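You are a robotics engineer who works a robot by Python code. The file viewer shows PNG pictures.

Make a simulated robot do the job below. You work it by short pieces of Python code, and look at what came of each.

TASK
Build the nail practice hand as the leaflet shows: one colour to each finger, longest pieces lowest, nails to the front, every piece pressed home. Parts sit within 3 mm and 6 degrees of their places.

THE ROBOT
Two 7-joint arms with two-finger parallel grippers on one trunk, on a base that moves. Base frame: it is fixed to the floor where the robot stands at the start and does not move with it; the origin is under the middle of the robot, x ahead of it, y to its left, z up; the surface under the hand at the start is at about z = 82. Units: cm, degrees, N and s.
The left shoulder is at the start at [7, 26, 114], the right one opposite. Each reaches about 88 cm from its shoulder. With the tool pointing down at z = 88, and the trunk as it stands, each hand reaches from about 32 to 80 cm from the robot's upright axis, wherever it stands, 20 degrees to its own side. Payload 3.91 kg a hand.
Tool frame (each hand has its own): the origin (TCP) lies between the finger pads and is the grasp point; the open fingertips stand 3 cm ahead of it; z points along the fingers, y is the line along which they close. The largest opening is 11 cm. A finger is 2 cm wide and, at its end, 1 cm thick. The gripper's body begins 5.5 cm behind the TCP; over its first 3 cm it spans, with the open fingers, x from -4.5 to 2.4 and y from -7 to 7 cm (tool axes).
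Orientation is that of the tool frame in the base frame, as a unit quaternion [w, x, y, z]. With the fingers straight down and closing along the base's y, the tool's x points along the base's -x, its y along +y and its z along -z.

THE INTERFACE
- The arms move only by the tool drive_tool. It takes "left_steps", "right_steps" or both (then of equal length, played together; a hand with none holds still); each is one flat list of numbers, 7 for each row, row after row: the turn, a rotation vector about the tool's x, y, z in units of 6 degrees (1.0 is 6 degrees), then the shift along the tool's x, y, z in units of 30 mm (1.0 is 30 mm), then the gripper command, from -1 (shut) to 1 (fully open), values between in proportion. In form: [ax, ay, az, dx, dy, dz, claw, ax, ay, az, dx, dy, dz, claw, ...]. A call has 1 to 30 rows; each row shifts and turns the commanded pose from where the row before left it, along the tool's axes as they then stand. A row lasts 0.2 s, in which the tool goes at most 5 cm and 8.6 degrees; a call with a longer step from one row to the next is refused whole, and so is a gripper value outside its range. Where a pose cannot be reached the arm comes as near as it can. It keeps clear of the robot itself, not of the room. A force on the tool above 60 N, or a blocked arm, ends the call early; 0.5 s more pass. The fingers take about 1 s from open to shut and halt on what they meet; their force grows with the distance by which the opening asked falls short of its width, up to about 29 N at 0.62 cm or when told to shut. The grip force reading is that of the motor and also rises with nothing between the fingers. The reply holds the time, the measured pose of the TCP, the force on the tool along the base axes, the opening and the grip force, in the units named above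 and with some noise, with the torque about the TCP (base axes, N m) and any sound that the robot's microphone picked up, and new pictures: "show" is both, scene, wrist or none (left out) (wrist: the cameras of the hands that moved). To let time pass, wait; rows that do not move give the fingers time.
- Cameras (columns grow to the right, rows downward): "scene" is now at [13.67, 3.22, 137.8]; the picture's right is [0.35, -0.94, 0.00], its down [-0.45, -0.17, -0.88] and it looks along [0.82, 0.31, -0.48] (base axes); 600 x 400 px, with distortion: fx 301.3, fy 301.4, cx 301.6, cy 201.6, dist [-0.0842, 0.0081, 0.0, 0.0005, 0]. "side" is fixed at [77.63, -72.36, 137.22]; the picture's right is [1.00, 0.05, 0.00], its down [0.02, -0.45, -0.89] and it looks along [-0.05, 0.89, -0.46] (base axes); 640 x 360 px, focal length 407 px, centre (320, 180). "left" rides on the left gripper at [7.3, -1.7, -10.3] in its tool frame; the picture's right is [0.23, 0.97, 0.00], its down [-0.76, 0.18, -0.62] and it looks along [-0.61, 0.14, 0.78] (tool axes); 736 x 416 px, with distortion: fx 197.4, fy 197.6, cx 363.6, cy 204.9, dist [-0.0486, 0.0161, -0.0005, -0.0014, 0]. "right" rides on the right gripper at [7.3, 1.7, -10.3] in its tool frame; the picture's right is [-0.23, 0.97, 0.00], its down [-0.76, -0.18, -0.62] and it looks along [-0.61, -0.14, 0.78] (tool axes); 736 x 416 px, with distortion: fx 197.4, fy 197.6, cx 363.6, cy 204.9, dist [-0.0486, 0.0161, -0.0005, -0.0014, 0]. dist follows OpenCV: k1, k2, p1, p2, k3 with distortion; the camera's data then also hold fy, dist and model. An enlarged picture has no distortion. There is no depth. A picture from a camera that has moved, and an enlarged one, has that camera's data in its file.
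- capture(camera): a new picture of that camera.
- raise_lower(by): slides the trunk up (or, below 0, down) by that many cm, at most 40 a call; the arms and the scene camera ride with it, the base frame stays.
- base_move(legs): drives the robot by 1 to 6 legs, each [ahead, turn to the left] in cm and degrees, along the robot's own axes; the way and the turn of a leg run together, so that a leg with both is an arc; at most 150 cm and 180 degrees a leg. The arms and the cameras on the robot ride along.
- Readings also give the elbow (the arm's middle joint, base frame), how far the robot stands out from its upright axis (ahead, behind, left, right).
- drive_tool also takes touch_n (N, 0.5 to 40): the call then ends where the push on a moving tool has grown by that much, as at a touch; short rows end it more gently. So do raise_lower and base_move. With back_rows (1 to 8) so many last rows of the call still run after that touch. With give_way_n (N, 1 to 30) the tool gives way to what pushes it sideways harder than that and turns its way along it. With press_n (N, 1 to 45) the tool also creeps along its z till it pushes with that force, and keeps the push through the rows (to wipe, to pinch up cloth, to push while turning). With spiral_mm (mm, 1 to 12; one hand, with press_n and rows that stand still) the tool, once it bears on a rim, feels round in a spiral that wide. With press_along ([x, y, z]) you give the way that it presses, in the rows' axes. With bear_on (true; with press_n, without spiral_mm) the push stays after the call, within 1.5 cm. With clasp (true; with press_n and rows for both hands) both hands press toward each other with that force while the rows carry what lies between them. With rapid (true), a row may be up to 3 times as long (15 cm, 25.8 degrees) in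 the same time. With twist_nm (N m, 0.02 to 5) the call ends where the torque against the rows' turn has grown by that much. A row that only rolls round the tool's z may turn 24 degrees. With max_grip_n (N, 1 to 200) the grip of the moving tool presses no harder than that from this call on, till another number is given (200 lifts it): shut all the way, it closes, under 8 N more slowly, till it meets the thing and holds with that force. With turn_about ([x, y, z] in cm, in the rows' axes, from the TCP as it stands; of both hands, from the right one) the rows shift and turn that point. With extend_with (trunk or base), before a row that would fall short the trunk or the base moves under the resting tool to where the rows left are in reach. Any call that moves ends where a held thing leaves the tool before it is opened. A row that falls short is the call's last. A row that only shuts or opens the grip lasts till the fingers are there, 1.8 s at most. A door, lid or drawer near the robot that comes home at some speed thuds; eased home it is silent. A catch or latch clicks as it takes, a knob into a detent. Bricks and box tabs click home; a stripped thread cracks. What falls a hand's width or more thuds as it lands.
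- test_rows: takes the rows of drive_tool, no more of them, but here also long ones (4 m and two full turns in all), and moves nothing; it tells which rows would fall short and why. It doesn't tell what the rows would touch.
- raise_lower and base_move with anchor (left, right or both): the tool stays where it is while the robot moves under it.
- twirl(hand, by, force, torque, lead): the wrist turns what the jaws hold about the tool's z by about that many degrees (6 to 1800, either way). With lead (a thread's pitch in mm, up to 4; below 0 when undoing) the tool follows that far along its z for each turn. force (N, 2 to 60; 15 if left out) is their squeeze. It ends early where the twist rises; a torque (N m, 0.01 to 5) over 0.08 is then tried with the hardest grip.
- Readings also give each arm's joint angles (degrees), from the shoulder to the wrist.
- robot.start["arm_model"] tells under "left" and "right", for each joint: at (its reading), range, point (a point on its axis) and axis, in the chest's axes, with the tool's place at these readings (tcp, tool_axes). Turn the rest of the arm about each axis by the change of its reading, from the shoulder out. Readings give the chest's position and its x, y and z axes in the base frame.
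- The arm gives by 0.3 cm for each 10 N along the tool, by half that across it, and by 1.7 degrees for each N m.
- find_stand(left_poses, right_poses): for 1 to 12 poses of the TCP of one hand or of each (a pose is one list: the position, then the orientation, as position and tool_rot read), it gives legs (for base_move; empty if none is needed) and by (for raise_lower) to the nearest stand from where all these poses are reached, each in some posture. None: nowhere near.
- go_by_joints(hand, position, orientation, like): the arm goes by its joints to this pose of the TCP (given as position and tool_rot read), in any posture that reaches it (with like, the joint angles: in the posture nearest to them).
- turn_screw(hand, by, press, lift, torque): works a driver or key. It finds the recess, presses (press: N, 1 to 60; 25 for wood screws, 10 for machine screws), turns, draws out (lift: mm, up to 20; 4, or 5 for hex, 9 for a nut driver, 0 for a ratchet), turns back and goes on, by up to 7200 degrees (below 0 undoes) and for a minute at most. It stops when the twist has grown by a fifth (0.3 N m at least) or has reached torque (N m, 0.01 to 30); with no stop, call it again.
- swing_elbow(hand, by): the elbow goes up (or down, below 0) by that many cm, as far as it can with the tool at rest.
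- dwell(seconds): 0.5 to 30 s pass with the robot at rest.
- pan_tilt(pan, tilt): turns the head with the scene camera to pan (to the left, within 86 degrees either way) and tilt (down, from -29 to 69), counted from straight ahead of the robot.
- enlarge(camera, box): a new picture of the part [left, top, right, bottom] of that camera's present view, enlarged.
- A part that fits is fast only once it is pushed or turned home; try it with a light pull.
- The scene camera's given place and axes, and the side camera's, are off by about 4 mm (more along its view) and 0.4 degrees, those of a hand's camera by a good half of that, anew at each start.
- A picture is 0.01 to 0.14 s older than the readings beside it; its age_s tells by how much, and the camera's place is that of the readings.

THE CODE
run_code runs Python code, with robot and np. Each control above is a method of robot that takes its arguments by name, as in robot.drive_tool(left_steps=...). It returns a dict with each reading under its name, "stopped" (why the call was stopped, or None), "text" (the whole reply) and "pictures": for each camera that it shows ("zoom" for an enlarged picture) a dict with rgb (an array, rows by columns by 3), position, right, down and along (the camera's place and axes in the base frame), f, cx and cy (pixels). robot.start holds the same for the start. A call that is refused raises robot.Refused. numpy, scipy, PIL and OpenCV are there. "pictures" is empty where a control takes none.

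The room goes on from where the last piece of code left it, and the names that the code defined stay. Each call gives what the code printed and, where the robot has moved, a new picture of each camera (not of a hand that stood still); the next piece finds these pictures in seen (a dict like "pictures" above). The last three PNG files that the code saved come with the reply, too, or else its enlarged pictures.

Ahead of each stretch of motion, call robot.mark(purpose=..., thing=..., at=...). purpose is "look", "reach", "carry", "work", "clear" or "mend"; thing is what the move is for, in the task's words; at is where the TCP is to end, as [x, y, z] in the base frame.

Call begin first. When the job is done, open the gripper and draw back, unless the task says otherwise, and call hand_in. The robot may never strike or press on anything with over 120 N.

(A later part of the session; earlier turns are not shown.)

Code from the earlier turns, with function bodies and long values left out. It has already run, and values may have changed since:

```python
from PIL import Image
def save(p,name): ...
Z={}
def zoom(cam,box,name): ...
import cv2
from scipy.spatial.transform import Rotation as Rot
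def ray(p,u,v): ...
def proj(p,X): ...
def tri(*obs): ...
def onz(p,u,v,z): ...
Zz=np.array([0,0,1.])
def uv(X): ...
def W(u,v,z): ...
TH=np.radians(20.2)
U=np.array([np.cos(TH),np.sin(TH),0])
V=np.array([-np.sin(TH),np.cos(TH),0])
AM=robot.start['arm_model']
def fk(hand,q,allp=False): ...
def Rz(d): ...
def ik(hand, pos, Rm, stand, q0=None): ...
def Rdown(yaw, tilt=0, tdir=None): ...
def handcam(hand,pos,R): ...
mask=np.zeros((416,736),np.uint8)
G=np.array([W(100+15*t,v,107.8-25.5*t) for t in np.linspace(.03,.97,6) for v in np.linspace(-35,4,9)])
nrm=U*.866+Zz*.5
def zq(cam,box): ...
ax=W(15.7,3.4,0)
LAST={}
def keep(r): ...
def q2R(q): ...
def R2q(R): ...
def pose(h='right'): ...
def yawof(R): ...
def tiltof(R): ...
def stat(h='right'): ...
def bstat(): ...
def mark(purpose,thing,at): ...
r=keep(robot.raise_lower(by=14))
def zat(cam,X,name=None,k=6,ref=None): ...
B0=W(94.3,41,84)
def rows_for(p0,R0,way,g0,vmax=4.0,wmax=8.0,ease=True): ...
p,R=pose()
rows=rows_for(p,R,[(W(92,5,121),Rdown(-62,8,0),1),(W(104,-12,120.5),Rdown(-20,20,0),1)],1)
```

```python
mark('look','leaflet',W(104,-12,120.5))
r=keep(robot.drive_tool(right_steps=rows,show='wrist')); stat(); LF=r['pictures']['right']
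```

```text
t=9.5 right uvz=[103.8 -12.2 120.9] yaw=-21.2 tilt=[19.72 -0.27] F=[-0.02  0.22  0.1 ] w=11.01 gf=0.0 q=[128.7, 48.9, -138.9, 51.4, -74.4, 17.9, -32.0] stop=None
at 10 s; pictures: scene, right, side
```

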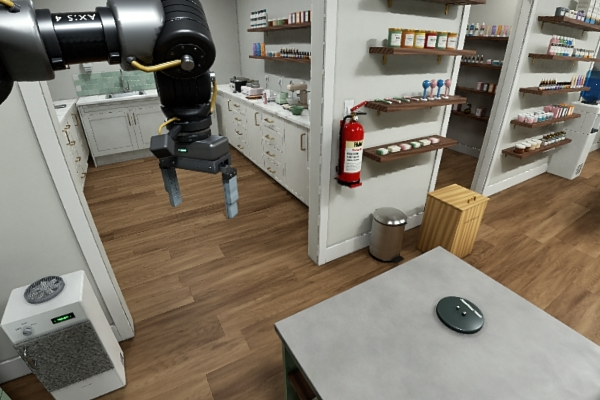

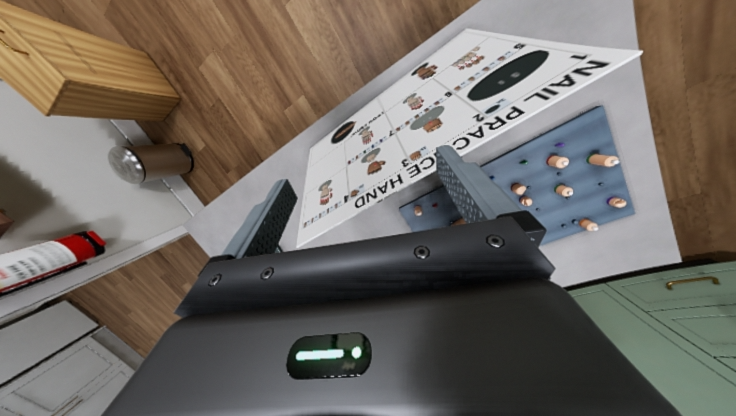

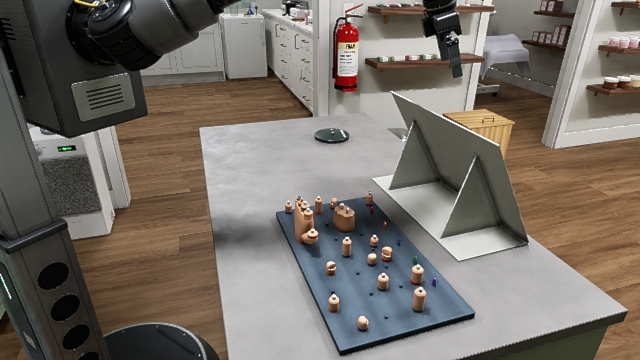

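```python
tiles=[]
for t in range(15,260,55):
    for l in range(290,640,100):
        # only tiles which touch the leaflet
        poly=np.array([[466,28],[644,50],[296,248],[308,150]],np.int32)
        m=np.zeros((416,736),np.uint8); cv2.fillPoly(m,[poly],1)
        if m[t:t+69,l:l+122].any(): tiles.append(zq('right',[l,t,l+122,t+69]))
print(len(tiles))
LF=seen['right']
# leaflet plane from corners: top edge z=107.8, bottom z=82.3
c_tl=onz(LF,643,50,107.8); c_tr=onz(LF,296,248,107.8); c_bl=onz(LF,467,28,82.3); c_br=onz(LF,309,150,82.3)
print([uv(c) for c in (c_tl,c_tr,c_bl,c_br)])
def mosaic(tiles,c00,c10,c01,c11,w,h):
    s,t=np.meshgrid(np.linspace(0,1,w),np.linspace(0,1,h)); s=s[...,None]; t=t[...,None]
    X=c00*(1-s)*(1-t)+c10*s*(1-t)+c01*(1-s)*t+c11*s*t
    acc=np.zeros((h,w,3)); ws=np.zeros((h,w))
    for p in tiles:
        Y=X-p['position']; zc=Y@p['along']; a=(Y@p['right'])/zc*p['f']+p['cx']; b=(Y@p['down'])/zc*p['f']+p['cy']
        H,Wd=p['rgb'].shape[:2]; wt=np.clip(np.minimum(np.minimum(a,Wd-1-a),np.minimum(b,H-1-b)),0,None)**4
        im=cv2.remap(p['rgb'].astype(np.uint8),a.astype(np.float32),b.astype(np.float32),cv2.INTER_CUBIC)
        acc+=im*wt[...,None]; ws+=wt
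    return (acc/np.maximum(ws,1e-9)[...,None]).astype(np.uint8)
M=mosaic(tiles,c_tl,c_tr,c_bl,c_br,2100,1485)
Image.fromarray(M).resize((1400,990),Image.LANCZOS).save('leaf.png'); Image.fromarray(M[:,:1050]).save('leafL.png'); Image.fromarray(M[:,1050:]).save('leafR.png')
```

```text
14
[array([100.97, -36.88, 107.8 ]), array([ 98.9 ,   6.99, 107.8 ]), array([116.23, -35.65,  82.3 ]), array([114.31,   7.3 ,  82.3 ])]
at 10 s; pictures: leaf.png, leafL.png, leafR.png
```

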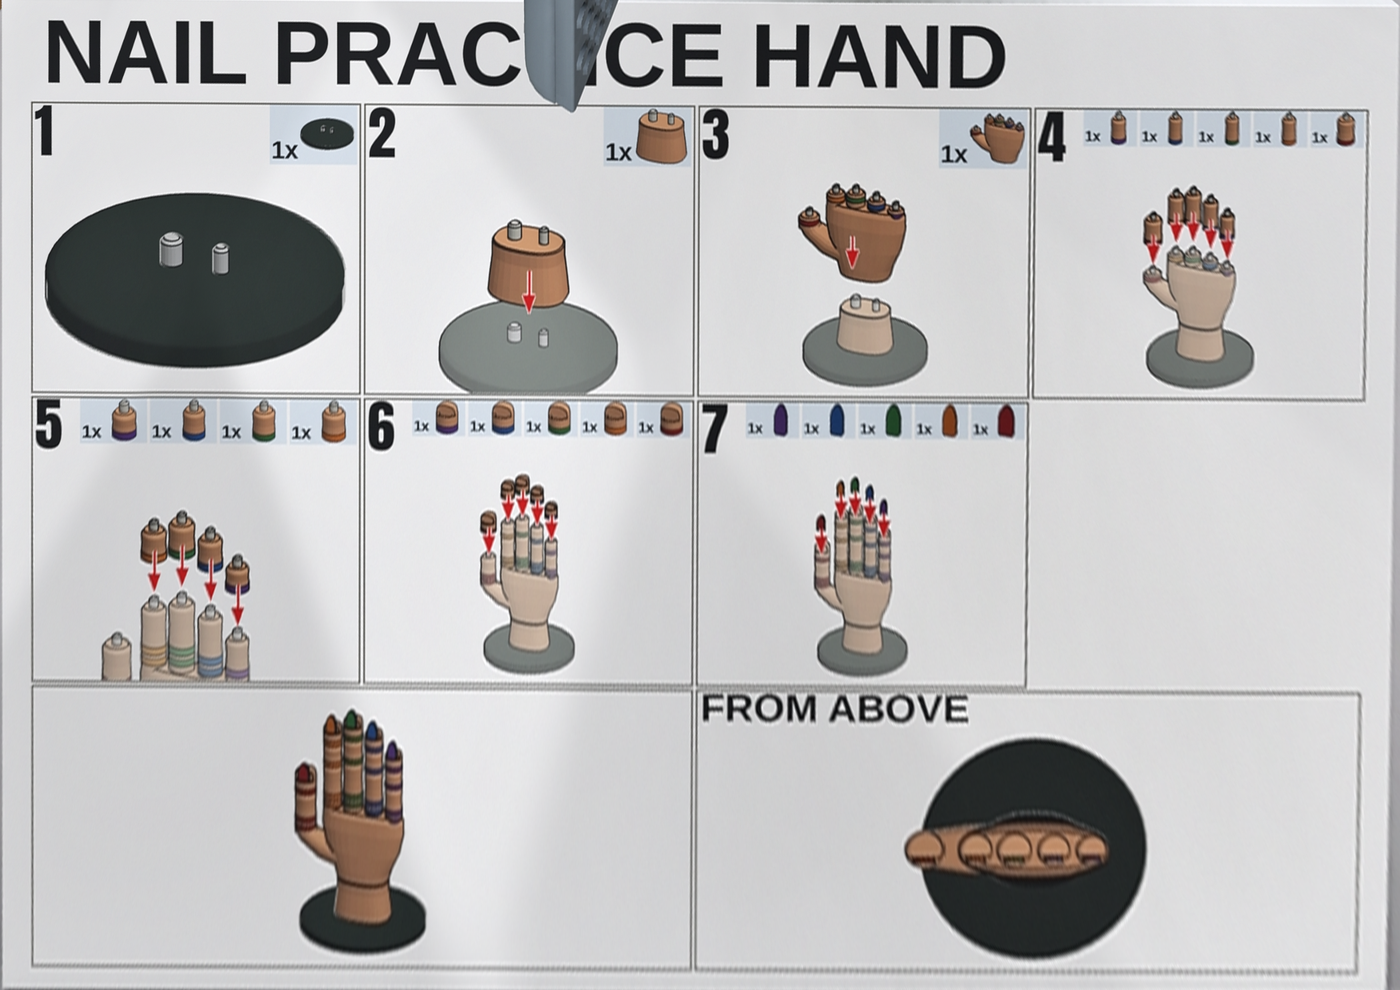

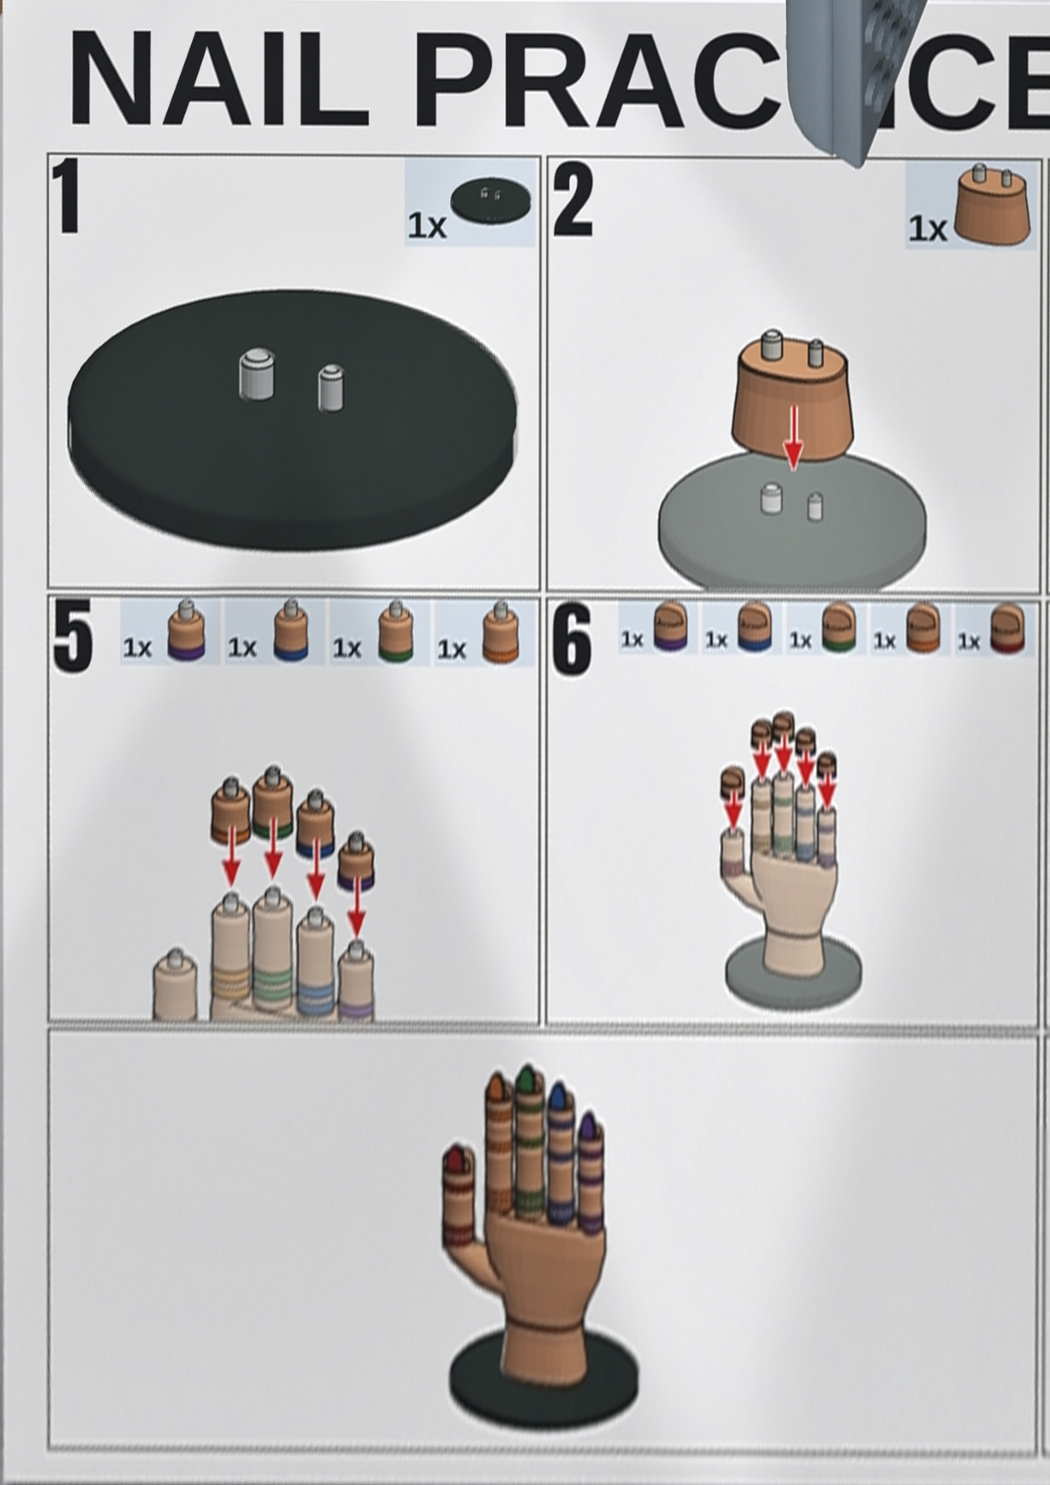

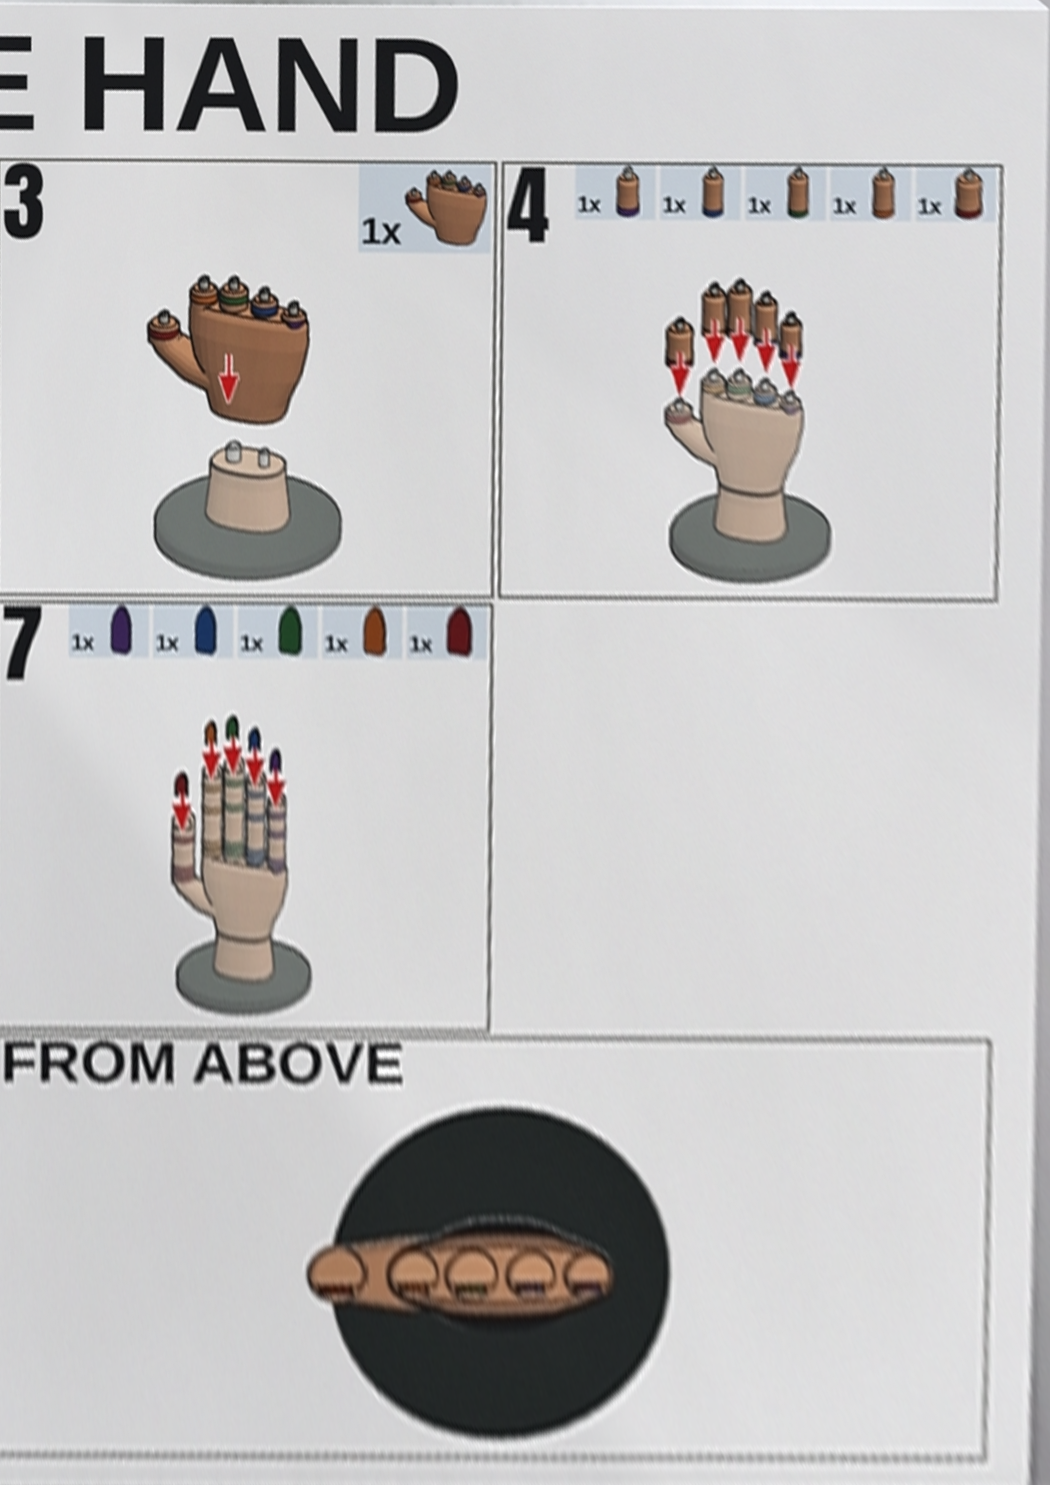

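```python
LC=robot.capture(camera='left')['pictures']['left']
zoom('left',[200,0,400,150],'a'); zoom('scene',[260,320,380,400],'b'); zoom('right',[500,95,640,240],'c')
```

```text
at 10 s; pictures: a.png, b.png, c.png
```

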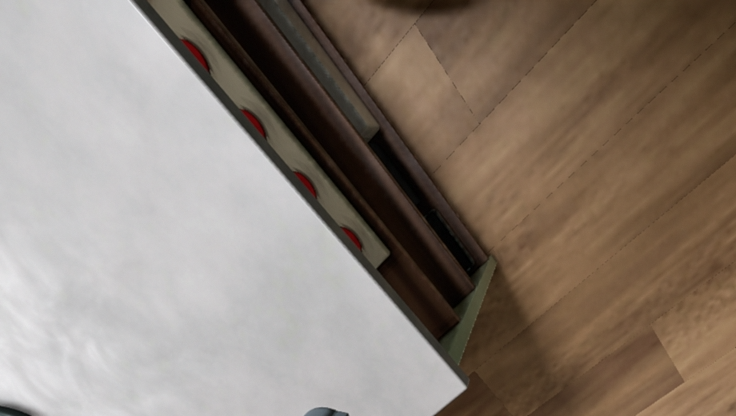

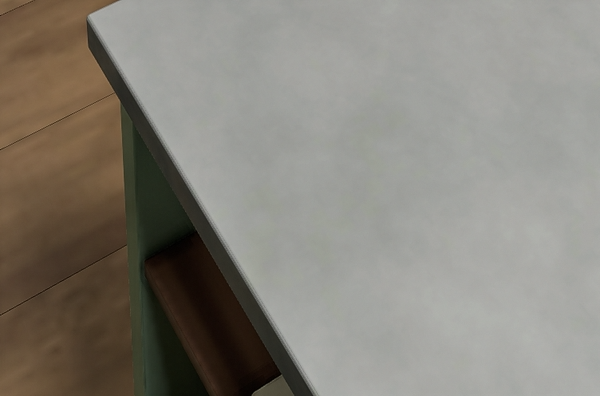

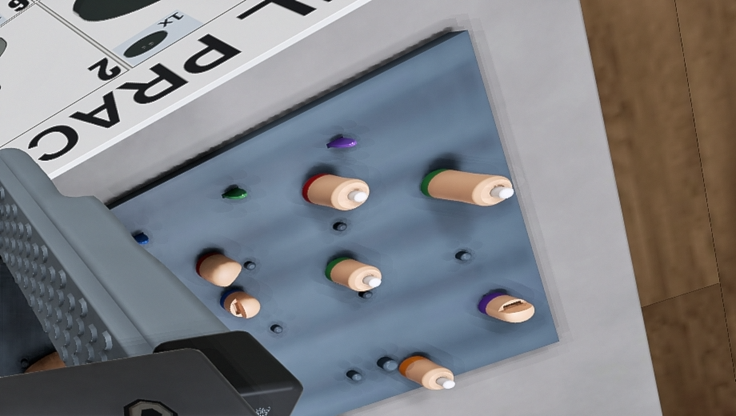

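```python
Z['rc']=Z['c']; print(uv(onz(Z['a'],495,260,0)), uv(onz(Z['a'],468,383,82)))
OB={
'purple1':[('s1',159,27),('d1',525,37)],'orange1':[('s1',182,169),('d1',262,62)],'blue2':[('s1',149,290),('d1',107,86)],
'wthick':[('s1',298,109),('d1',382,101)],'wthin':[('s1',339,103),('d1',409,124)],
'p_purple':[('s1',342,184),('d1',162,60)],'p_blue':[('s1',391,171),('d1',176,70)],'p_green':[('s1',442,163),('d1',192,88)],'p_orange':[('s1',490,169),('d1',208,122)],'p_red':[('s1',542,225),('d1',231,230)],
'purple2':[('s1',470,104),('d1',550,262)],'blue1':[('s1',542,160),('d1',407,272)],
'red1':[('s2',252,36),('d2',508,186),('rc',360,196)],'green1':[('s2',389,57),('d3',520,90),('rc',507,192)],'orange2':[('s2',431,258),('d3',94,127),('rc',449,384)],'green2':[('d3',338,20),('rc',375,283)],
'red3':[('s2',127,75),('d2',354,98)],'blue3':[('s2',157,117),('d2',281,131)],'orange3':[('s2',215,227),('d2',80,170)],'purple3':[('s2',499,225),('d3',234,232)],'green3':[('s1',150,139),('d1',342,71)],
'red4':[('s1',228,63),('d1',537,115)],'orange4':[('s1',344,61),('d1',602,189)],'blue4':[('s1',459,59),('d2',415,50)],'green4':[('s1',575,58),('d2',496,141)],'purple4':[('d2',589,247),('rc',357,143)],
'bthick':[('s3',311,167),('b_s',298,191),('b_d',332,180),('b_r',357,216)],'bthin':[('s3',257,162),('b_s',264,160),('b_d',325,168),('b_r',398,240)],
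}
PT={}
for k,o in OB.items():
    X,e=tri(*[(Z[n],a,b) for n,a,b in o]); PT[k]=X; print(k,uv(X),e)
print('tray z',uv(tri((Z['s1'],82,59),(Z['d1'],563,57))[0]), uv(tri((Z['rc'],467,31),(Z['d3'],735,225))[0]))
print('base dia',np.linalg.norm(onz(Z['b_d'],224,203,83)-onz(Z['b_d'],434,200,83)))
```

```text
[49.73 66.99  0.  ] [47.13 68.15 82.  ]
purple1 [ 87.37 -10.63  86.38] [0.28, 0.28]
orange1 [ 73.57 -10.55  87.22] [0.28, 0.28]
blue2 [66.38 -8.31 85.91] [0.26, 0.26]
wthick [ 77.34 -17.1   88.1 ] [0.25, 0.25]
wthin [ 77.81 -19.38  88.12] [0.23, 0.23]
p_purple [ 67.01 -17.    91.93] [0.26, 0.26]
p_blue [ 67.08 -19.19  92.62] [0.25, 0.25]
p_green [ 67.17 -21.5   93.01] [0.24, 0.24]
p_orange [ 67.2  -23.77  92.64] [0.25, 0.25]
p_red [ 67.26 -26.74  89.24] [0.27, 0.27]
purple2 [ 81.15 -27.72  85.46] [0.25, 0.25]
blue1 [ 74.02 -29.2   87.43] [0.25, 0.25]
red1 [ 83.88 -41.08  87.  ] [0.31, 0.38, 0.24]
green1 [ 80.53 -47.68  87.97] [0.35, 0.37, 0.26]
orange2 [ 66.09 -43.1   86.25] [0.32, 0.44, 0.32]
green2 [ 76.87 -40.74  86.78] [0.33, 0.33]
red3 [ 81.67 -32.71  85.65] [0.26, 0.26]
blue3 [ 78.07 -33.37  85.3 ] [0.19, 0.19]
orange3 [ 69.16 -33.36  85.3 ] [0.25, 0.25]
purple3 [ 69.54 -48.57  85.18] [0.31, 0.31]
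green3 [78.13 -9.38 85.37] [0.22, 0.22]
red4 [ 86.34 -14.78  84.44] [0.23, 0.23]
orange4 [ 86.5  -21.77  84.47] [0.22, 0.22]
blue4 [ 86.72 -28.74  84.45] [0.21, 0.21]
green4 [ 86.88 -35.76  84.46] [0.24, 0.24]
purple4 [ 86.71 -43.06  85.08] [0.2, 0.2]
bthick [94.91 40.98 83.81] [0.4, 0.28, 0.18, 0.3]
bthin [95.27 43.26 83.8 ] [0.42, 0.34, 0.14, 0.33]
tray z [91.49 -6.19 81.64] [ 89.16 -51.31  82.45]
base dia 13.082292084176828
at 10 s; pictures: none, as the robot has not moved
```

```python
def standat(u,v,h,cz): a=W(u,v,0); return (a[0],a[1],20.2+h,cz)
qnow=np.array(LAST['right_joint angles'])
def sweep(st,tg,yaw,q0,verbose=False):
    # follow a line from a mid pose to target
    p0=W(85,8,105); q,e=ik('right',p0,Rdown(yaw),st,q0); em=e
    for s in np.linspace(0,1,5)[1:]:
        q,e=ik('right',p0+(tg-p0)*s,Rdown(yaw),st,q); em=max(em,e)
    return q,em
T={'baseLow':W(95.1,42.1,88),'little':W(95.6,45.6,101),'littleTop':W(95.6,45.6,112)}
for k in ['wthick','p_blue','blue2','purple2','red3','orange2','green2','red1','green1','purple3','blue4','purple4']:
    a=uv(PT[k]); T[k]=W(a[0],a[1],87 if k!='p_blue' else 92)
for st in [(19,20,60,120),(19,25,45,120),(19,14,75,120),(19,20,60,128)]:
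    print('stand',st)
    for k,tg in T.items():
        q,e=sweep(standat(*st),tg,-95,qnow); print('  ',k,q.round(0),round(e,2))
```

```text
stand (19, 20, 60, 120)
   baseLow [ 103.   45. -140.   64.  -57.   25.   87.] 17.11
   little [ 115.   37. -145.   56.  -68.   38.   81.] 17.11
   littleTop [ 122.   31. -147.   43.  -84.   46.   66.] 17.11
   wthick [  85.  138. -106.  102.  -71.   -0.   29.] 18.34
   p_blue [  53.  147. -116.  120.  -35.    7.   33.] 20.44
   blue2 [  89.  146. -107.  134.  -77.  -12.   52.] 17.93
   purple2 [  76.  131. -114.   75.  -59.   17.   12.] 18.49
   red3 [  77.  127. -121.   60.  -56.   27.    5.] 18.21
   orange2 [  76.  140. -137.   59.  -42.   35.   -5.] 19.05
   green2 [  79.  126. -139.   46.  -45.   42.   -0.] 17.93
   red1 [  84.  117. -147.   32.  -43.   48.    2.] 17.11
   green1 [  88.  123. -147.   28.  -44.   45.   -6.] 17.11
   purple3 [  89.  131. -147.   28.  -50.   47.  -18.] 17.86
   blue4 [-61.  76.  31.   2. -84.  30. -32.] 17.61
   purple4 [  86.  116. -147.   30.  -41.   46.    4.] 17.11
stand (19, 25, 45, 120)
   baseLow [  99.   25. -141.   51.  -54.   34.   84.] 6.53
   little [ 106.   15. -147.   36.  -69.   51.   72.] 6.53
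   littleTop [ 115.   14. -147.   32.  -81.   54.   62.] 6.53
   wthick [  87.  119. -103.   99.  -74.   -1.   30.] 10.78
   p_blue [ 82. 136. -94. 117. -79.   1.  31.] 15.4
   blue2 [  89.  126. -106.  132.  -77.  -11.   55.] 10.48
   purple2 [  97.  114. -106.   65.  -80.    1.    1.] 11.11
   red3 [  94.  109. -110.   47.  -77.   11.  -11.] 11.03
   orange2 [  78.  125. -122.   55.  -57.   28.  -13.] 14.41
   green2 [  78.  108. -129.   39.  -56.   40.   -8.] 12.62
   red1 [  62.   98. -147.   34.  -10.   58.   35.] 11.56
   green1 [-61.  76. -29.  10.  -0.  69.  38.] 12.68
   purple3 [-57.  70. -21.   2. -38.  74.  -5.] 14.49
   blue4 [ 109.  101. -119.   38.  -81.    6.  -12.] 9.77
   purple4 [  60.   96. -147.   32.   -8.   56.   38.] 11.28
stand (19, 14, 75, 120)
   baseLow [ 109.   63. -142.   68.  -60.   21.   86.] 21.59
   little [ 123.   54. -146.   59.  -75.   30.   79.] 21.59
   littleTop [ 134.   52. -147.   57.  -84.   31.   74.] 21.59
   wthick [  61.  143. -127.  106.  -32.   10.   39.] 21.59
   p_blue [  42.  147. -144.  120.   -4.    9.   37.] 21.59
   blue2 [  58.  147. -131.  134.  -27.  -13.   48.] 21.59
   purple2 [  75.  145. -123.   76.  -51.   21.   15.] 21.59
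   red3 [  77.  141. -131.   62.  -48.   31.    9.] 21.59
   orange2 [  97.  145. -106.    2.  -84.   11.  -62.] 21.59
   green2 [  81.  141. -147.   46.  -40.   45.    3.] 21.59
   red1 [  89.  133. -147.   27.  -50.   47.   -5.] 21.59
   green1 [  91.  138. -147.   24.  -46.   45.  -10.] 21.59
   purple3 [  90.  146. -147.   25.  -51.   47.  -21.] 21.59
   blue4 [  76.  135. -129.   61.  -49.   31.   14.] 21.59
   purple4 [  90.  132. -147.   25.  -46.   45.   -3.] 21.59
stand (19, 20, 60, 128)
   baseLow [  92.   43. -139.   57.  -48.   25.   89.] 11.83
   little [ 106.   39. -141.   56.  -61.   33.   85.] 11.83
   littleTop [ 118.   36. -146.   53.  -72.   40.   78.] 11.83
   wthick [  92.  134. -122.   95.  -60.   -4.   26.] 11.83
   p_blue [  76.  147. -121.  114.  -50.   -3.   27.] 11.83
   blue2 [  95.  143. -126.  125.  -64.  -21.   43.] 11.83
   purple2 [  93.  128. -126.   66.  -58.   11.    6.] 11.83
   red3 [  95.  124. -135.   49.  -55.   23.   -1.] 11.83
   orange2 [  96.  139. -136.   41.  -56.   27.  -22.] 11.83
   green2 [ 104.  124. -147.   26.  -57.   34.  -18.] 11.83
   red1 [ 106.  120. -147.   25.  -53.   31.  -13.] 11.83
   green1 [ 105.  125. -147.   22.  -48.   31.  -16.] 11.83
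   purple3 [ 102.  132. -147.   23.  -51.   36.  -24.] 11.83
   blue4 [  96.  116. -139.   48.  -53.   25.    6.] 11.83
   purple4 [ 107.  119. -147.   24.  -49.   29.  -11.] 11.83
at 10 s; pictures: none, as the robot has not moved
```

```python
import time
def _prep(hand):
    m=AM[hand]; ax_=np.array(m['axis'],float); ax_/=np.linalg.norm(ax_,axis=1)[:,None]
    return ax_,np.array(m['point'],float),np.array(m['at'],float),np.array(m['tcp'],float),np.array(m['tool_axes'],float).T,np.array(m['range'],float)
KM={h:_prep(h) for h in ('left','right')}
def fkb(hand,Q):
    ax_,pt,at,tcp,TA,rg=KM[hand]; n=len(Q); R=np.tile(np.eye(3),(n,1,1)); t=np.zeros((n,3)); A=[];Pp=[]
    for i in range(7):
        A.append(R@ax_[i]); Pp.append(R@pt[i]+t)
        Ri=Rot.from_rotvec(ax_[i]*np.radians(Q[:,i]-at[i])[:,None]).as_matrix()
        t=np.einsum('nij,nj->ni',R,pt[i]-Ri@pt[i])+t; R=R@Ri
    return R@tcp+t,R@TA,np.stack(A,1),np.stack(Pp,1)
rng=np.random.default_rng(0)
def ikall(hand,pos,Rm,stand,n=60,Q=None,it=60):
    Rb=Rz(stand[2]); p=Rb.T@(np.array(pos)-np.array([stand[0],stand[1],stand[3]])); Rt=Rb.T@Rm; rg=KM[hand][5]
    if Q is None: Q=rng.uniform(rg[:,0],rg[:,1],(n,7))
    Q=Q.copy(); free=np.ones_like(Q)
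    for _ in range(it):
        a,b,A,Pp=fkb(hand,Q); e=np.c_[p-a,20*Rot.from_matrix(Rt@b.transpose(0,2,1)).as_rotvec()]
        J=np.concatenate([np.cross(A,a[:,None]-Pp),20*A],2).transpose(0,2,1)
        def step(J): return np.degrees((J.transpose(0,2,1)@np.linalg.solve(J@J.transpose(0,2,1)+2*np.eye(6),e[...,None]))[...,0])
        d=step(J); fr=~(((Q<=rg[:,0])&(d<0))|((Q>=rg[:,1])&(d>0))); d=step(J*fr[:,None,:])
        d*=np.minimum(1,25/np.maximum(np.abs(d).max(1),1e-9))[:,None]; Q=np.clip(Q+d,rg[:,0],rg[:,1])
    a,b,A,Pp=fkb(hand,Q); e=np.linalg.norm(np.c_[p-a,20*Rot.from_matrix(Rt@b.transpose(0,2,1)).as_rotvec()],axis=1)
    return Q,e
def margin(hand,pos,Rm,stand):
    rg=KM[hand][5]; Q=rng.uniform([30,-20,-147,10,-84,-60,-170],[170,147,-40,140,30,100,170],(40,7))
    Q,e=ikall(hand,pos,Rm,stand,Q=Q); ok=(e<0.05)&(Q[:,2]<0)
    if not ok.any(): return -1,None
    m=np.minimum(Q-rg[:,0],rg[:,1]-Q)[:,:6].min(1); m[~ok]=-1; i=m.argmax(); return m[i],Q[i]
t0=time.time()
# reach map in robot frame: rows = distance from the shoulder, columns = direction
for dz in [-34,-26,-18,-8]:
    print('tcp z - chest z',dz)
    for d in [28,36,44,52,58,61]:
        out=[]
        for a in [30,10,-10,-30,-50,-70,-90,-105,-120,-135]:
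            pos=np.array([7+d*np.cos(np.radians(a)),-26+d*np.sin(np.radians(a)),dz]); m,_=margin('right',pos,Rdown(a-20-50),(0,0,0,0)); out.append(int(round(m)))
        print('  ',d,out)
print(time.time()-t0)
```

```text
tcp z - chest z -34
   28 [7, 7, 7, 7, 7, 7, 7, 7, 7, -1]
   36 [22, 23, 21, 17, 23, 23, 22, 22, 10, 2]
   44 [24, 23, 20, 19, 27, 39, 29, 37, 10, 0]
   52 [19, 24, 22, 20, 16, 26, 34, 26, 10, 0]
   58 [11, 21, 20, 20, 18, 29, 40, 26, 14, 2]
   61 [3, 19, 19, 17, 18, 15, 45, 22, 17, 3]
tcp z - chest z -26
   28 [2, 1, 1, 2, 2, 2, 2, 2, 2, -1]
   36 [18, 18, 16, 11, 17, 18, 15, 17, 12, -1]
   44 [25, 22, 18, 14, 26, 31, 19, 22, 11, -1]
   52 [19, 23, 18, 14, 29, 30, 25, 23, 11, 0]
   58 [12, 20, 14, 13, 17, 35, 32, 26, 9, 1]
   61 [5, 18, 15, 13, 10, 35, 37, 27, 15, 2]
tcp z - chest z -18
   28 [0, -1, -1, -1, 0, 0, -1, -1, 0, -1]
   36 [16, 16, 15, 7, 16, 16, 9, 15, 6, -1]
   44 [26, 23, 15, 8, 20, 19, 13, 9, 9, -1]
   52 [20, 19, 15, 8, 8, 22, 18, 16, 5, -1]
   58 [11, 17, 13, 9, 20, 28, 27, 22, 10, 1]
   61 [4, 10, 10, 7, 17, 29, 31, 24, 14, 2]
tcp z - chest z -8
   28 [4, 4, 3, 2, 3, 3, 1, 3, -1, 0]
   36 [20, 20, 14, 3, 14, 10, 3, 1, 2, -1]
   44 [27, 20, 11, 3, 8, 11, 6, 9, 4, -1]
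   52 [18, 18, 10, 3, 16, 13, 13, 15, 6, -1]
   58 [8, 12, 7, 0, 10, 20, 18, 14, 8, -1]
   61 [2, 3, -1, -1, 12, 16, 22, 21, 13, 5]
8.251725196838379
at 10 s; pictures: none, as the robot has not moved
```

```python
def marginL(pos,Rm,stand):
    rg=KM['left'][5]; Q=rng.uniform([30,-20,-147,10,-84,-60,-170],[170,147,-40,140,30,100,170],(80,7))
    Q,e=ikall('left',pos,Rm,stand,Q=Q); ok=(e<0.05)&(Q[:,2]<0)&(Q[:,0]>0)
    if not ok.any(): return None
    m=np.minimum(Q-rg[:,0],rg[:,1]-Q)[:,:6].min(1); m[~ok]=-1; i=m.argmax(); return int(m[i]),Q[i].round(0),(int(Q[ok,6].min()),int(Q[ok,6].max()))
for st in [(19,5.5,-60,122),(19,5.5,-60,128),(19,5.5,-80,122)]:
    print(st)
    for k,tg in T.items():
        print('  ',k,marginL(tg,Rdown(81),standat(*st)))
print(marginL(T['little'],Rdown(-99),standat(19,5.5,-60,122)))
for a,b in [(528,57),(645,57)]: print(uv(onz(LC,a,b,0)))
```

```text
(19, 5.5, -60, 122)
   baseLow (40, array([  8., 107., -94.,  70.,  -6.,  37.,  46.]), (-11, 46))
   little (31, array([ 31., 116., -85.,  60., -52.,  43.,  12.]), (-12, 44))
   littleTop (23, array([ 15., 124., -78.,  57., -52.,  58.,  11.]), (-16, 39))
   wthick (19, array([  97.,   50., -121.,  102.,  -65.,   -1.,  101.]), (96, 107))
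   p_blue (21, array([ 107.,   40., -126.,  119.,  -62.,    1.,  126.]), (123, 128))
   blue2 (11, array([ 104.,   50., -136.,  133.,  -57.,  -15.,  126.]), (125, 125))
   purple2 (22, array([  96.,   34., -124.,   74.,  -61.,   13.,   92.]), (79, 103))
   red3 (21, array([  93.,   25., -124.,   57.,  -63.,   20.,   87.]), (-74, 101))
   orange2 (21, array([  92.,    4., -125.,   51.,  -63.,   23.,  103.]), (-65, 120))
   green2 (18, array([ 62.,  -4.,  -9.,  31.,  66., -97., -98.]), (-97, 103))
   red1 (7, array([ 72.,   9.,  -2.,   9., -32., -80., -16.]), (-16, -16))
   green1 None
   purple3 (14, array([ 61.,  -8.,  -5.,  33.,  11., -94., -40.]), (-40, 3))
   blue4 (21, array([  93.,   31., -125.,   55.,  -63.,   21.,   79.]), (59, 94))
   purple4 None
(19, 5.5, -60, 128)
   baseLow (48, array([  2.,  99., -93.,  63.,   1.,  35.,  51.]), (-22, 51))
   little (35, array([ 39., 111., -94.,  60., -48.,  39.,  14.]), (-15, 54))
   littleTop (27, array([ 24., 119., -80.,  59., -55.,  48.,  10.]), (-12, 26))
   wthick (24, array([  88.,   49., -119.,   96.,  -60.,   -4.,   98.]), (89, 105))
   p_blue (23, array([  97.,   40., -124.,  114.,  -61.,   -6.,  122.]), (117, 126))
   blue2 (18, array([  86.,   53., -123.,  126.,  -61.,  -22.,  119.]), (117, 120))
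   purple2 (24, array([  87.,   33., -120.,   67.,  -60.,   10.,   88.]), (-96, 103))
   red3 (24, array([  85.,   23., -123.,   49.,  -60.,   18.,   83.]), (-110, 101))
   orange2 (21, array([  84.,    2., -123.,   40.,  -62.,   21.,   96.]), (-84, 117))
   green2 (20, array([ 52.,  -1.,  -4.,  42.,  29., -94., -65.]), (-64, 99))
   red1 None
   green1 None
   purple3 None
   blue4 (23, array([  85.,   28., -124.,   47.,  -59.,   20.,   77.]), (-100, 94))
   purple4 None
(19, 5.5, -80, 122)
   baseLow (10, array([ 145.,  132.,  -58.,   44.,   41., -104., -171.]), (-170, 159))
   little (12, array([ 111.,  117.,  -29.,   16.,   61., -102.,  167.]), (-141, 171))
   littleTop (12, array([  47.,  127., -134.,   36.,  -37.,   75.,   10.]), (-5, 52))
   wthick (13, array([ 108.,   85., -129.,  117.,  -70.,   -8.,  101.]), (99, 101))
   p_blue (8, array([ 120.,   71., -138.,  135.,  -69.,   -7.,  130.]), (129, 130))
   blue2 None
   purple2 (19, array([ 102.,   69., -127.,   94.,  -64.,    3.,   95.]), (88, 99))
   red3 (20, array([ 100.,   61., -126.,   84.,  -63.,    8.,   94.]), (84, 100))
   orange2 (22, array([  97.,   40., -124.,   85.,  -61.,    8.,  116.]), (106, 125))
   green2 (21, array([  97.,   48., -124.,   74.,  -63.,   12.,   99.]), (86, 108))
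   red1 (19, array([  93.,   47., -124.,   56.,  -64.,   19.,   84.]), (65, 96))
   green1 (19, array([  89.,   32., -128.,   36.,  -65.,   30.,   82.]), (30, 98))
   purple3 (21, array([  94.,   33., -125.,   63.,  -62.,   18.,  104.]), (87, 117))
   blue4 (20, array([ 101.,   67., -127.,   80.,  -64.,    9.,   84.]), (74, 90))
   purple4 (18, array([  89.,   39., -129.,   35.,  -65.,   31.,   74.]), (21, 90))
(31, array([  31.,  116.,  -85.,   60.,  -52.,   43., -168.]), (-172, 169))
[-46.11 116.23   0.  ]
[-97.39 157.45   0.  ]
at 10 s; pictures: none, as the robot has not moved
```

```python
def lin_rows(p0,R0,p1,rv,n,g):
    # n rows, smooth speed; rv = world rotation vector (deg)
    s=np.linspace(0,1,n+1); rows=[]; Rs=[Rot.from_rotvec(np.radians(rv)*a).as_matrix()@R0 for a in s]
    for i in range(n):
        rows+=list(np.degrees(Rot.from_matrix(Rs[i].T@Rs[i+1]).as_rotvec())/6)+list(Rs[i].T@((p1-p0)/n)/3)+[g]
    return [float(x) for x in rows]
b=LAST['robot x, y, heading']; bx=np.array([b[0],b[1],0])
pr,Rr=pose('right'); pl,Rl=pose('left')
tr=bx+Rz(b[2])@np.array([40,-27,0])+Zz*118
tl=bx+Rz(b[2])@np.array([57,39.8,0])+Zz*110
rr=lin_rows(pr,Rr,tr,np.degrees(Rot.from_matrix(Rdown(-90)@Rr.T).as_rotvec()),17,1)
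rl=lin_rows(pl,Rl,tl,np.array([0,0,-133.]),17,1)
print(robot.test_rows(right_steps=rr,left_steps=rl)['text'])
```

```text
every row is in reach
at 10 s; pictures: scene, side
```

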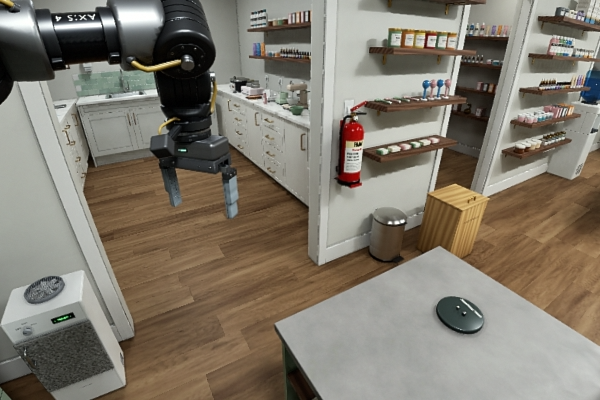

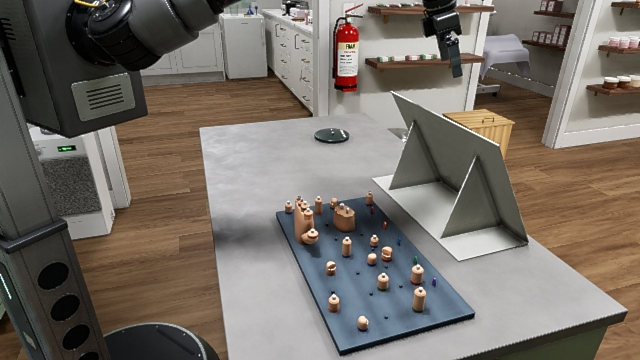

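```python
RZ=[zat('right',PT[k]) for k in ['red1','purple3','blue3']]
mark('reach','wrist piece',W(82,-24,110))
r=keep(robot.drive_tool(right_steps=rr,left_steps=rl,show='none')); stat('left'); stat('right')
r=keep(robot.base_move(legs=[[3.8,0],[0,-99]])); bstat(); stat('left'); print(r['stopped'])
r=keep(robot.pan_tilt(pan=58,tilt=42)); bstat()
```

```text
t=14.3 left uvz=[ 35.25  69.64 109.91] yaw=86.5 tilt=[0. 0.] F=[0.44 0.05 0.3 ] w=10.99 gf=0.1 q=[121.5, 37.4, -134.6, 86.0, -67.5, 25.9, 1.2] stop=None
t=14.3 right uvz=[ 64.14   7.14 117.98] yaw=-89.8 tilt=[0.31 0.36] F=[0.65 0.61 0.1 ] w=11.01 gf=0.0 q=[137.8, 39.9, -119.5, 132.0, -68.7, 28.2, 127.2] stop=None
base [18.98  5.33] hd -59.099999999999994 chest [15.97, 11.39, 127.96] out [63.2, 28.4, 55.7, 56.0] head [20.3, 28.4]
t=19.6 left uvz=[ 82.6  -23.43 109.93] yaw=-11.7 tilt=[0. 0.] F=[-0.13  0.8   0.  ] w=10.99 gf=0.1 q=[121.5, 37.5, -134.5, 86.0, -67.7, 25.9, 1.1] stop=None
None
base [18.98  5.33] hd -59.099999999999994 chest [16.0, 11.38, 127.96] out [63.3, 28.4, 55.7, 56.0] head [58.0, 41.9]
at 21 s; pictures: scene, right, left, side, 051_zoom.png, 052_zoom.png, 053_zoom.png
```

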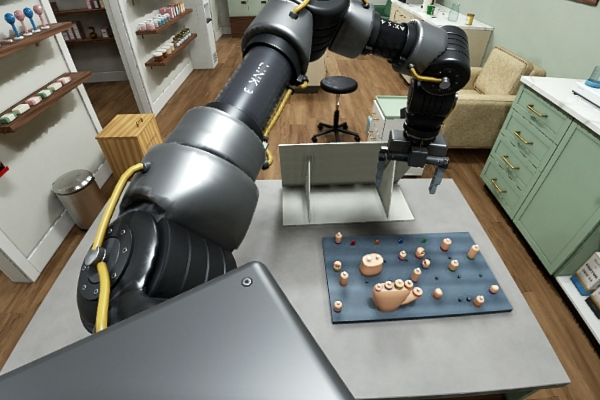

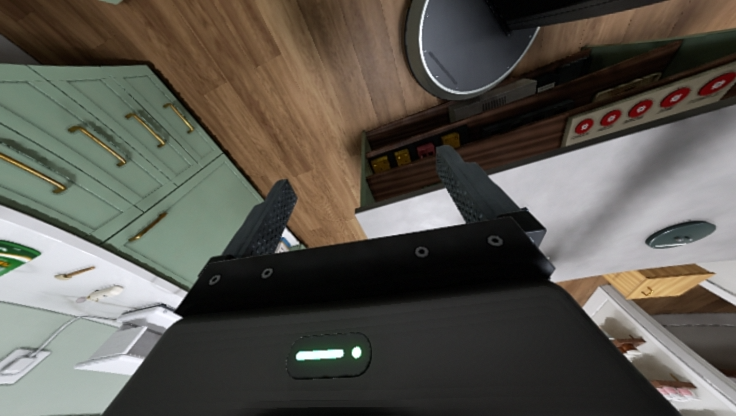

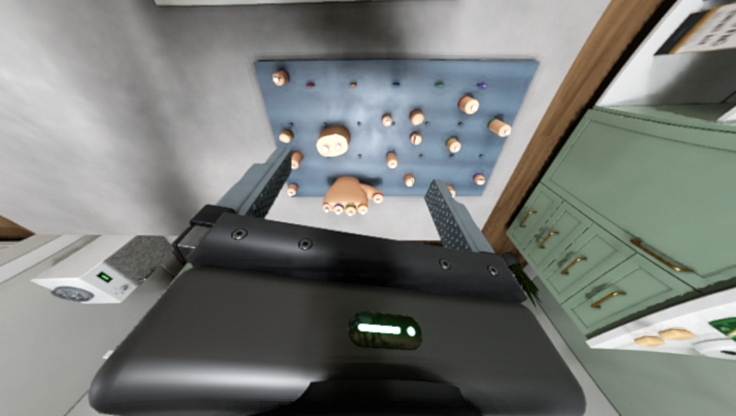

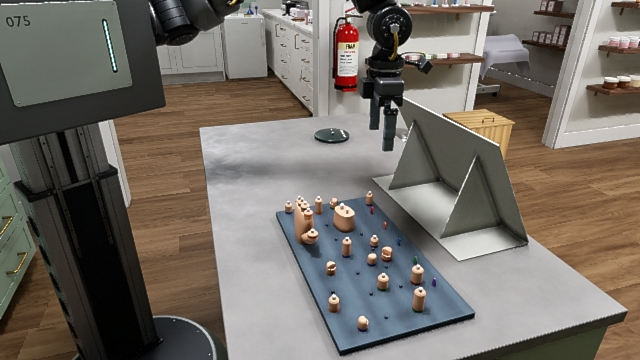

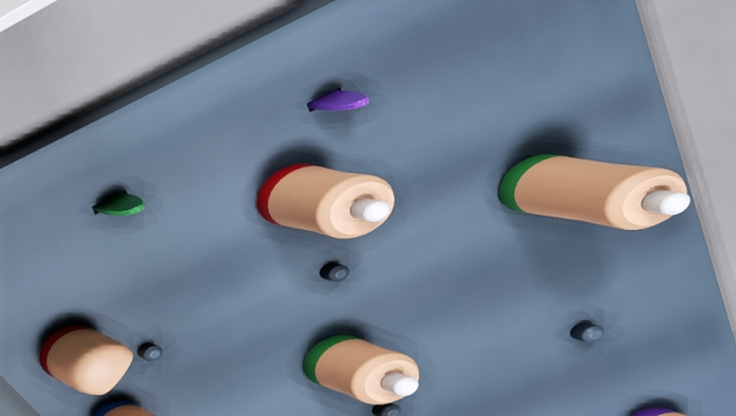

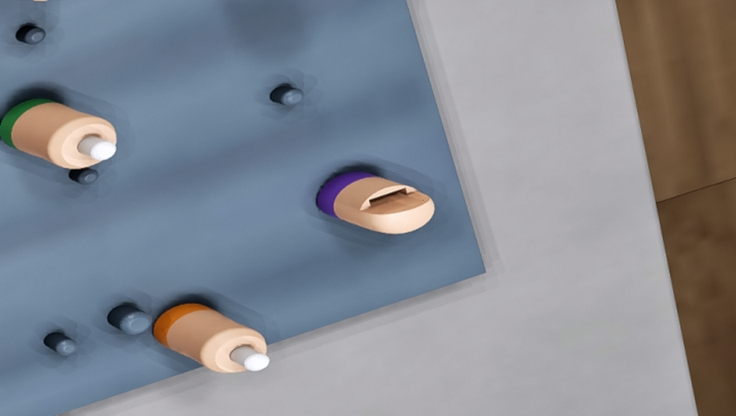

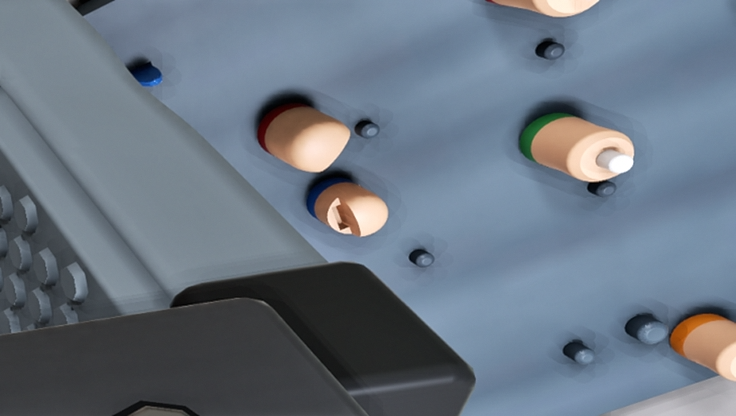

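```python
L1=seen['left']; S2=seen['scene']
LZ=[zq('left',[l,t,l+123,t+70]) for t in (58,108,152) for l in (262,338,412)]
SZ=[zq('scene',[l,t,l+100,t+67]) for t in (225,258) for l in (325,405)]
def sheet(ims,cols,name,scale=1):
    ims=[i['rgb'] if isinstance(i,dict) else i for i in ims]
    h=max(i.shape[0] for i in ims); w=max(i.shape[1] for i in ims); rows=-(-len(ims)//cols)
    A=np.zeros((rows*h,cols*w,3),np.uint8)
    for k,i in enumerate(ims): A[k//cols*h:k//cols*h+i.shape[0],k%cols*w:k%cols*w+i.shape[1]]=i
    im=Image.fromarray(A)
    if scale!=1: im=im.resize((int(A.shape[1]*scale),int(A.shape[0]*scale)),Image.LANCZOS)
    im.save(name+'.png')
M=mosaic(LZ,W(90,-5,85),W(90,-52,85),W(61,-5,85),W(61,-52,85),1410,870); Image.fromarray(M).save('a.png')
sheet(SZ,2,'b')
```

```text
at 21 s; pictures: a.png, b.png
```

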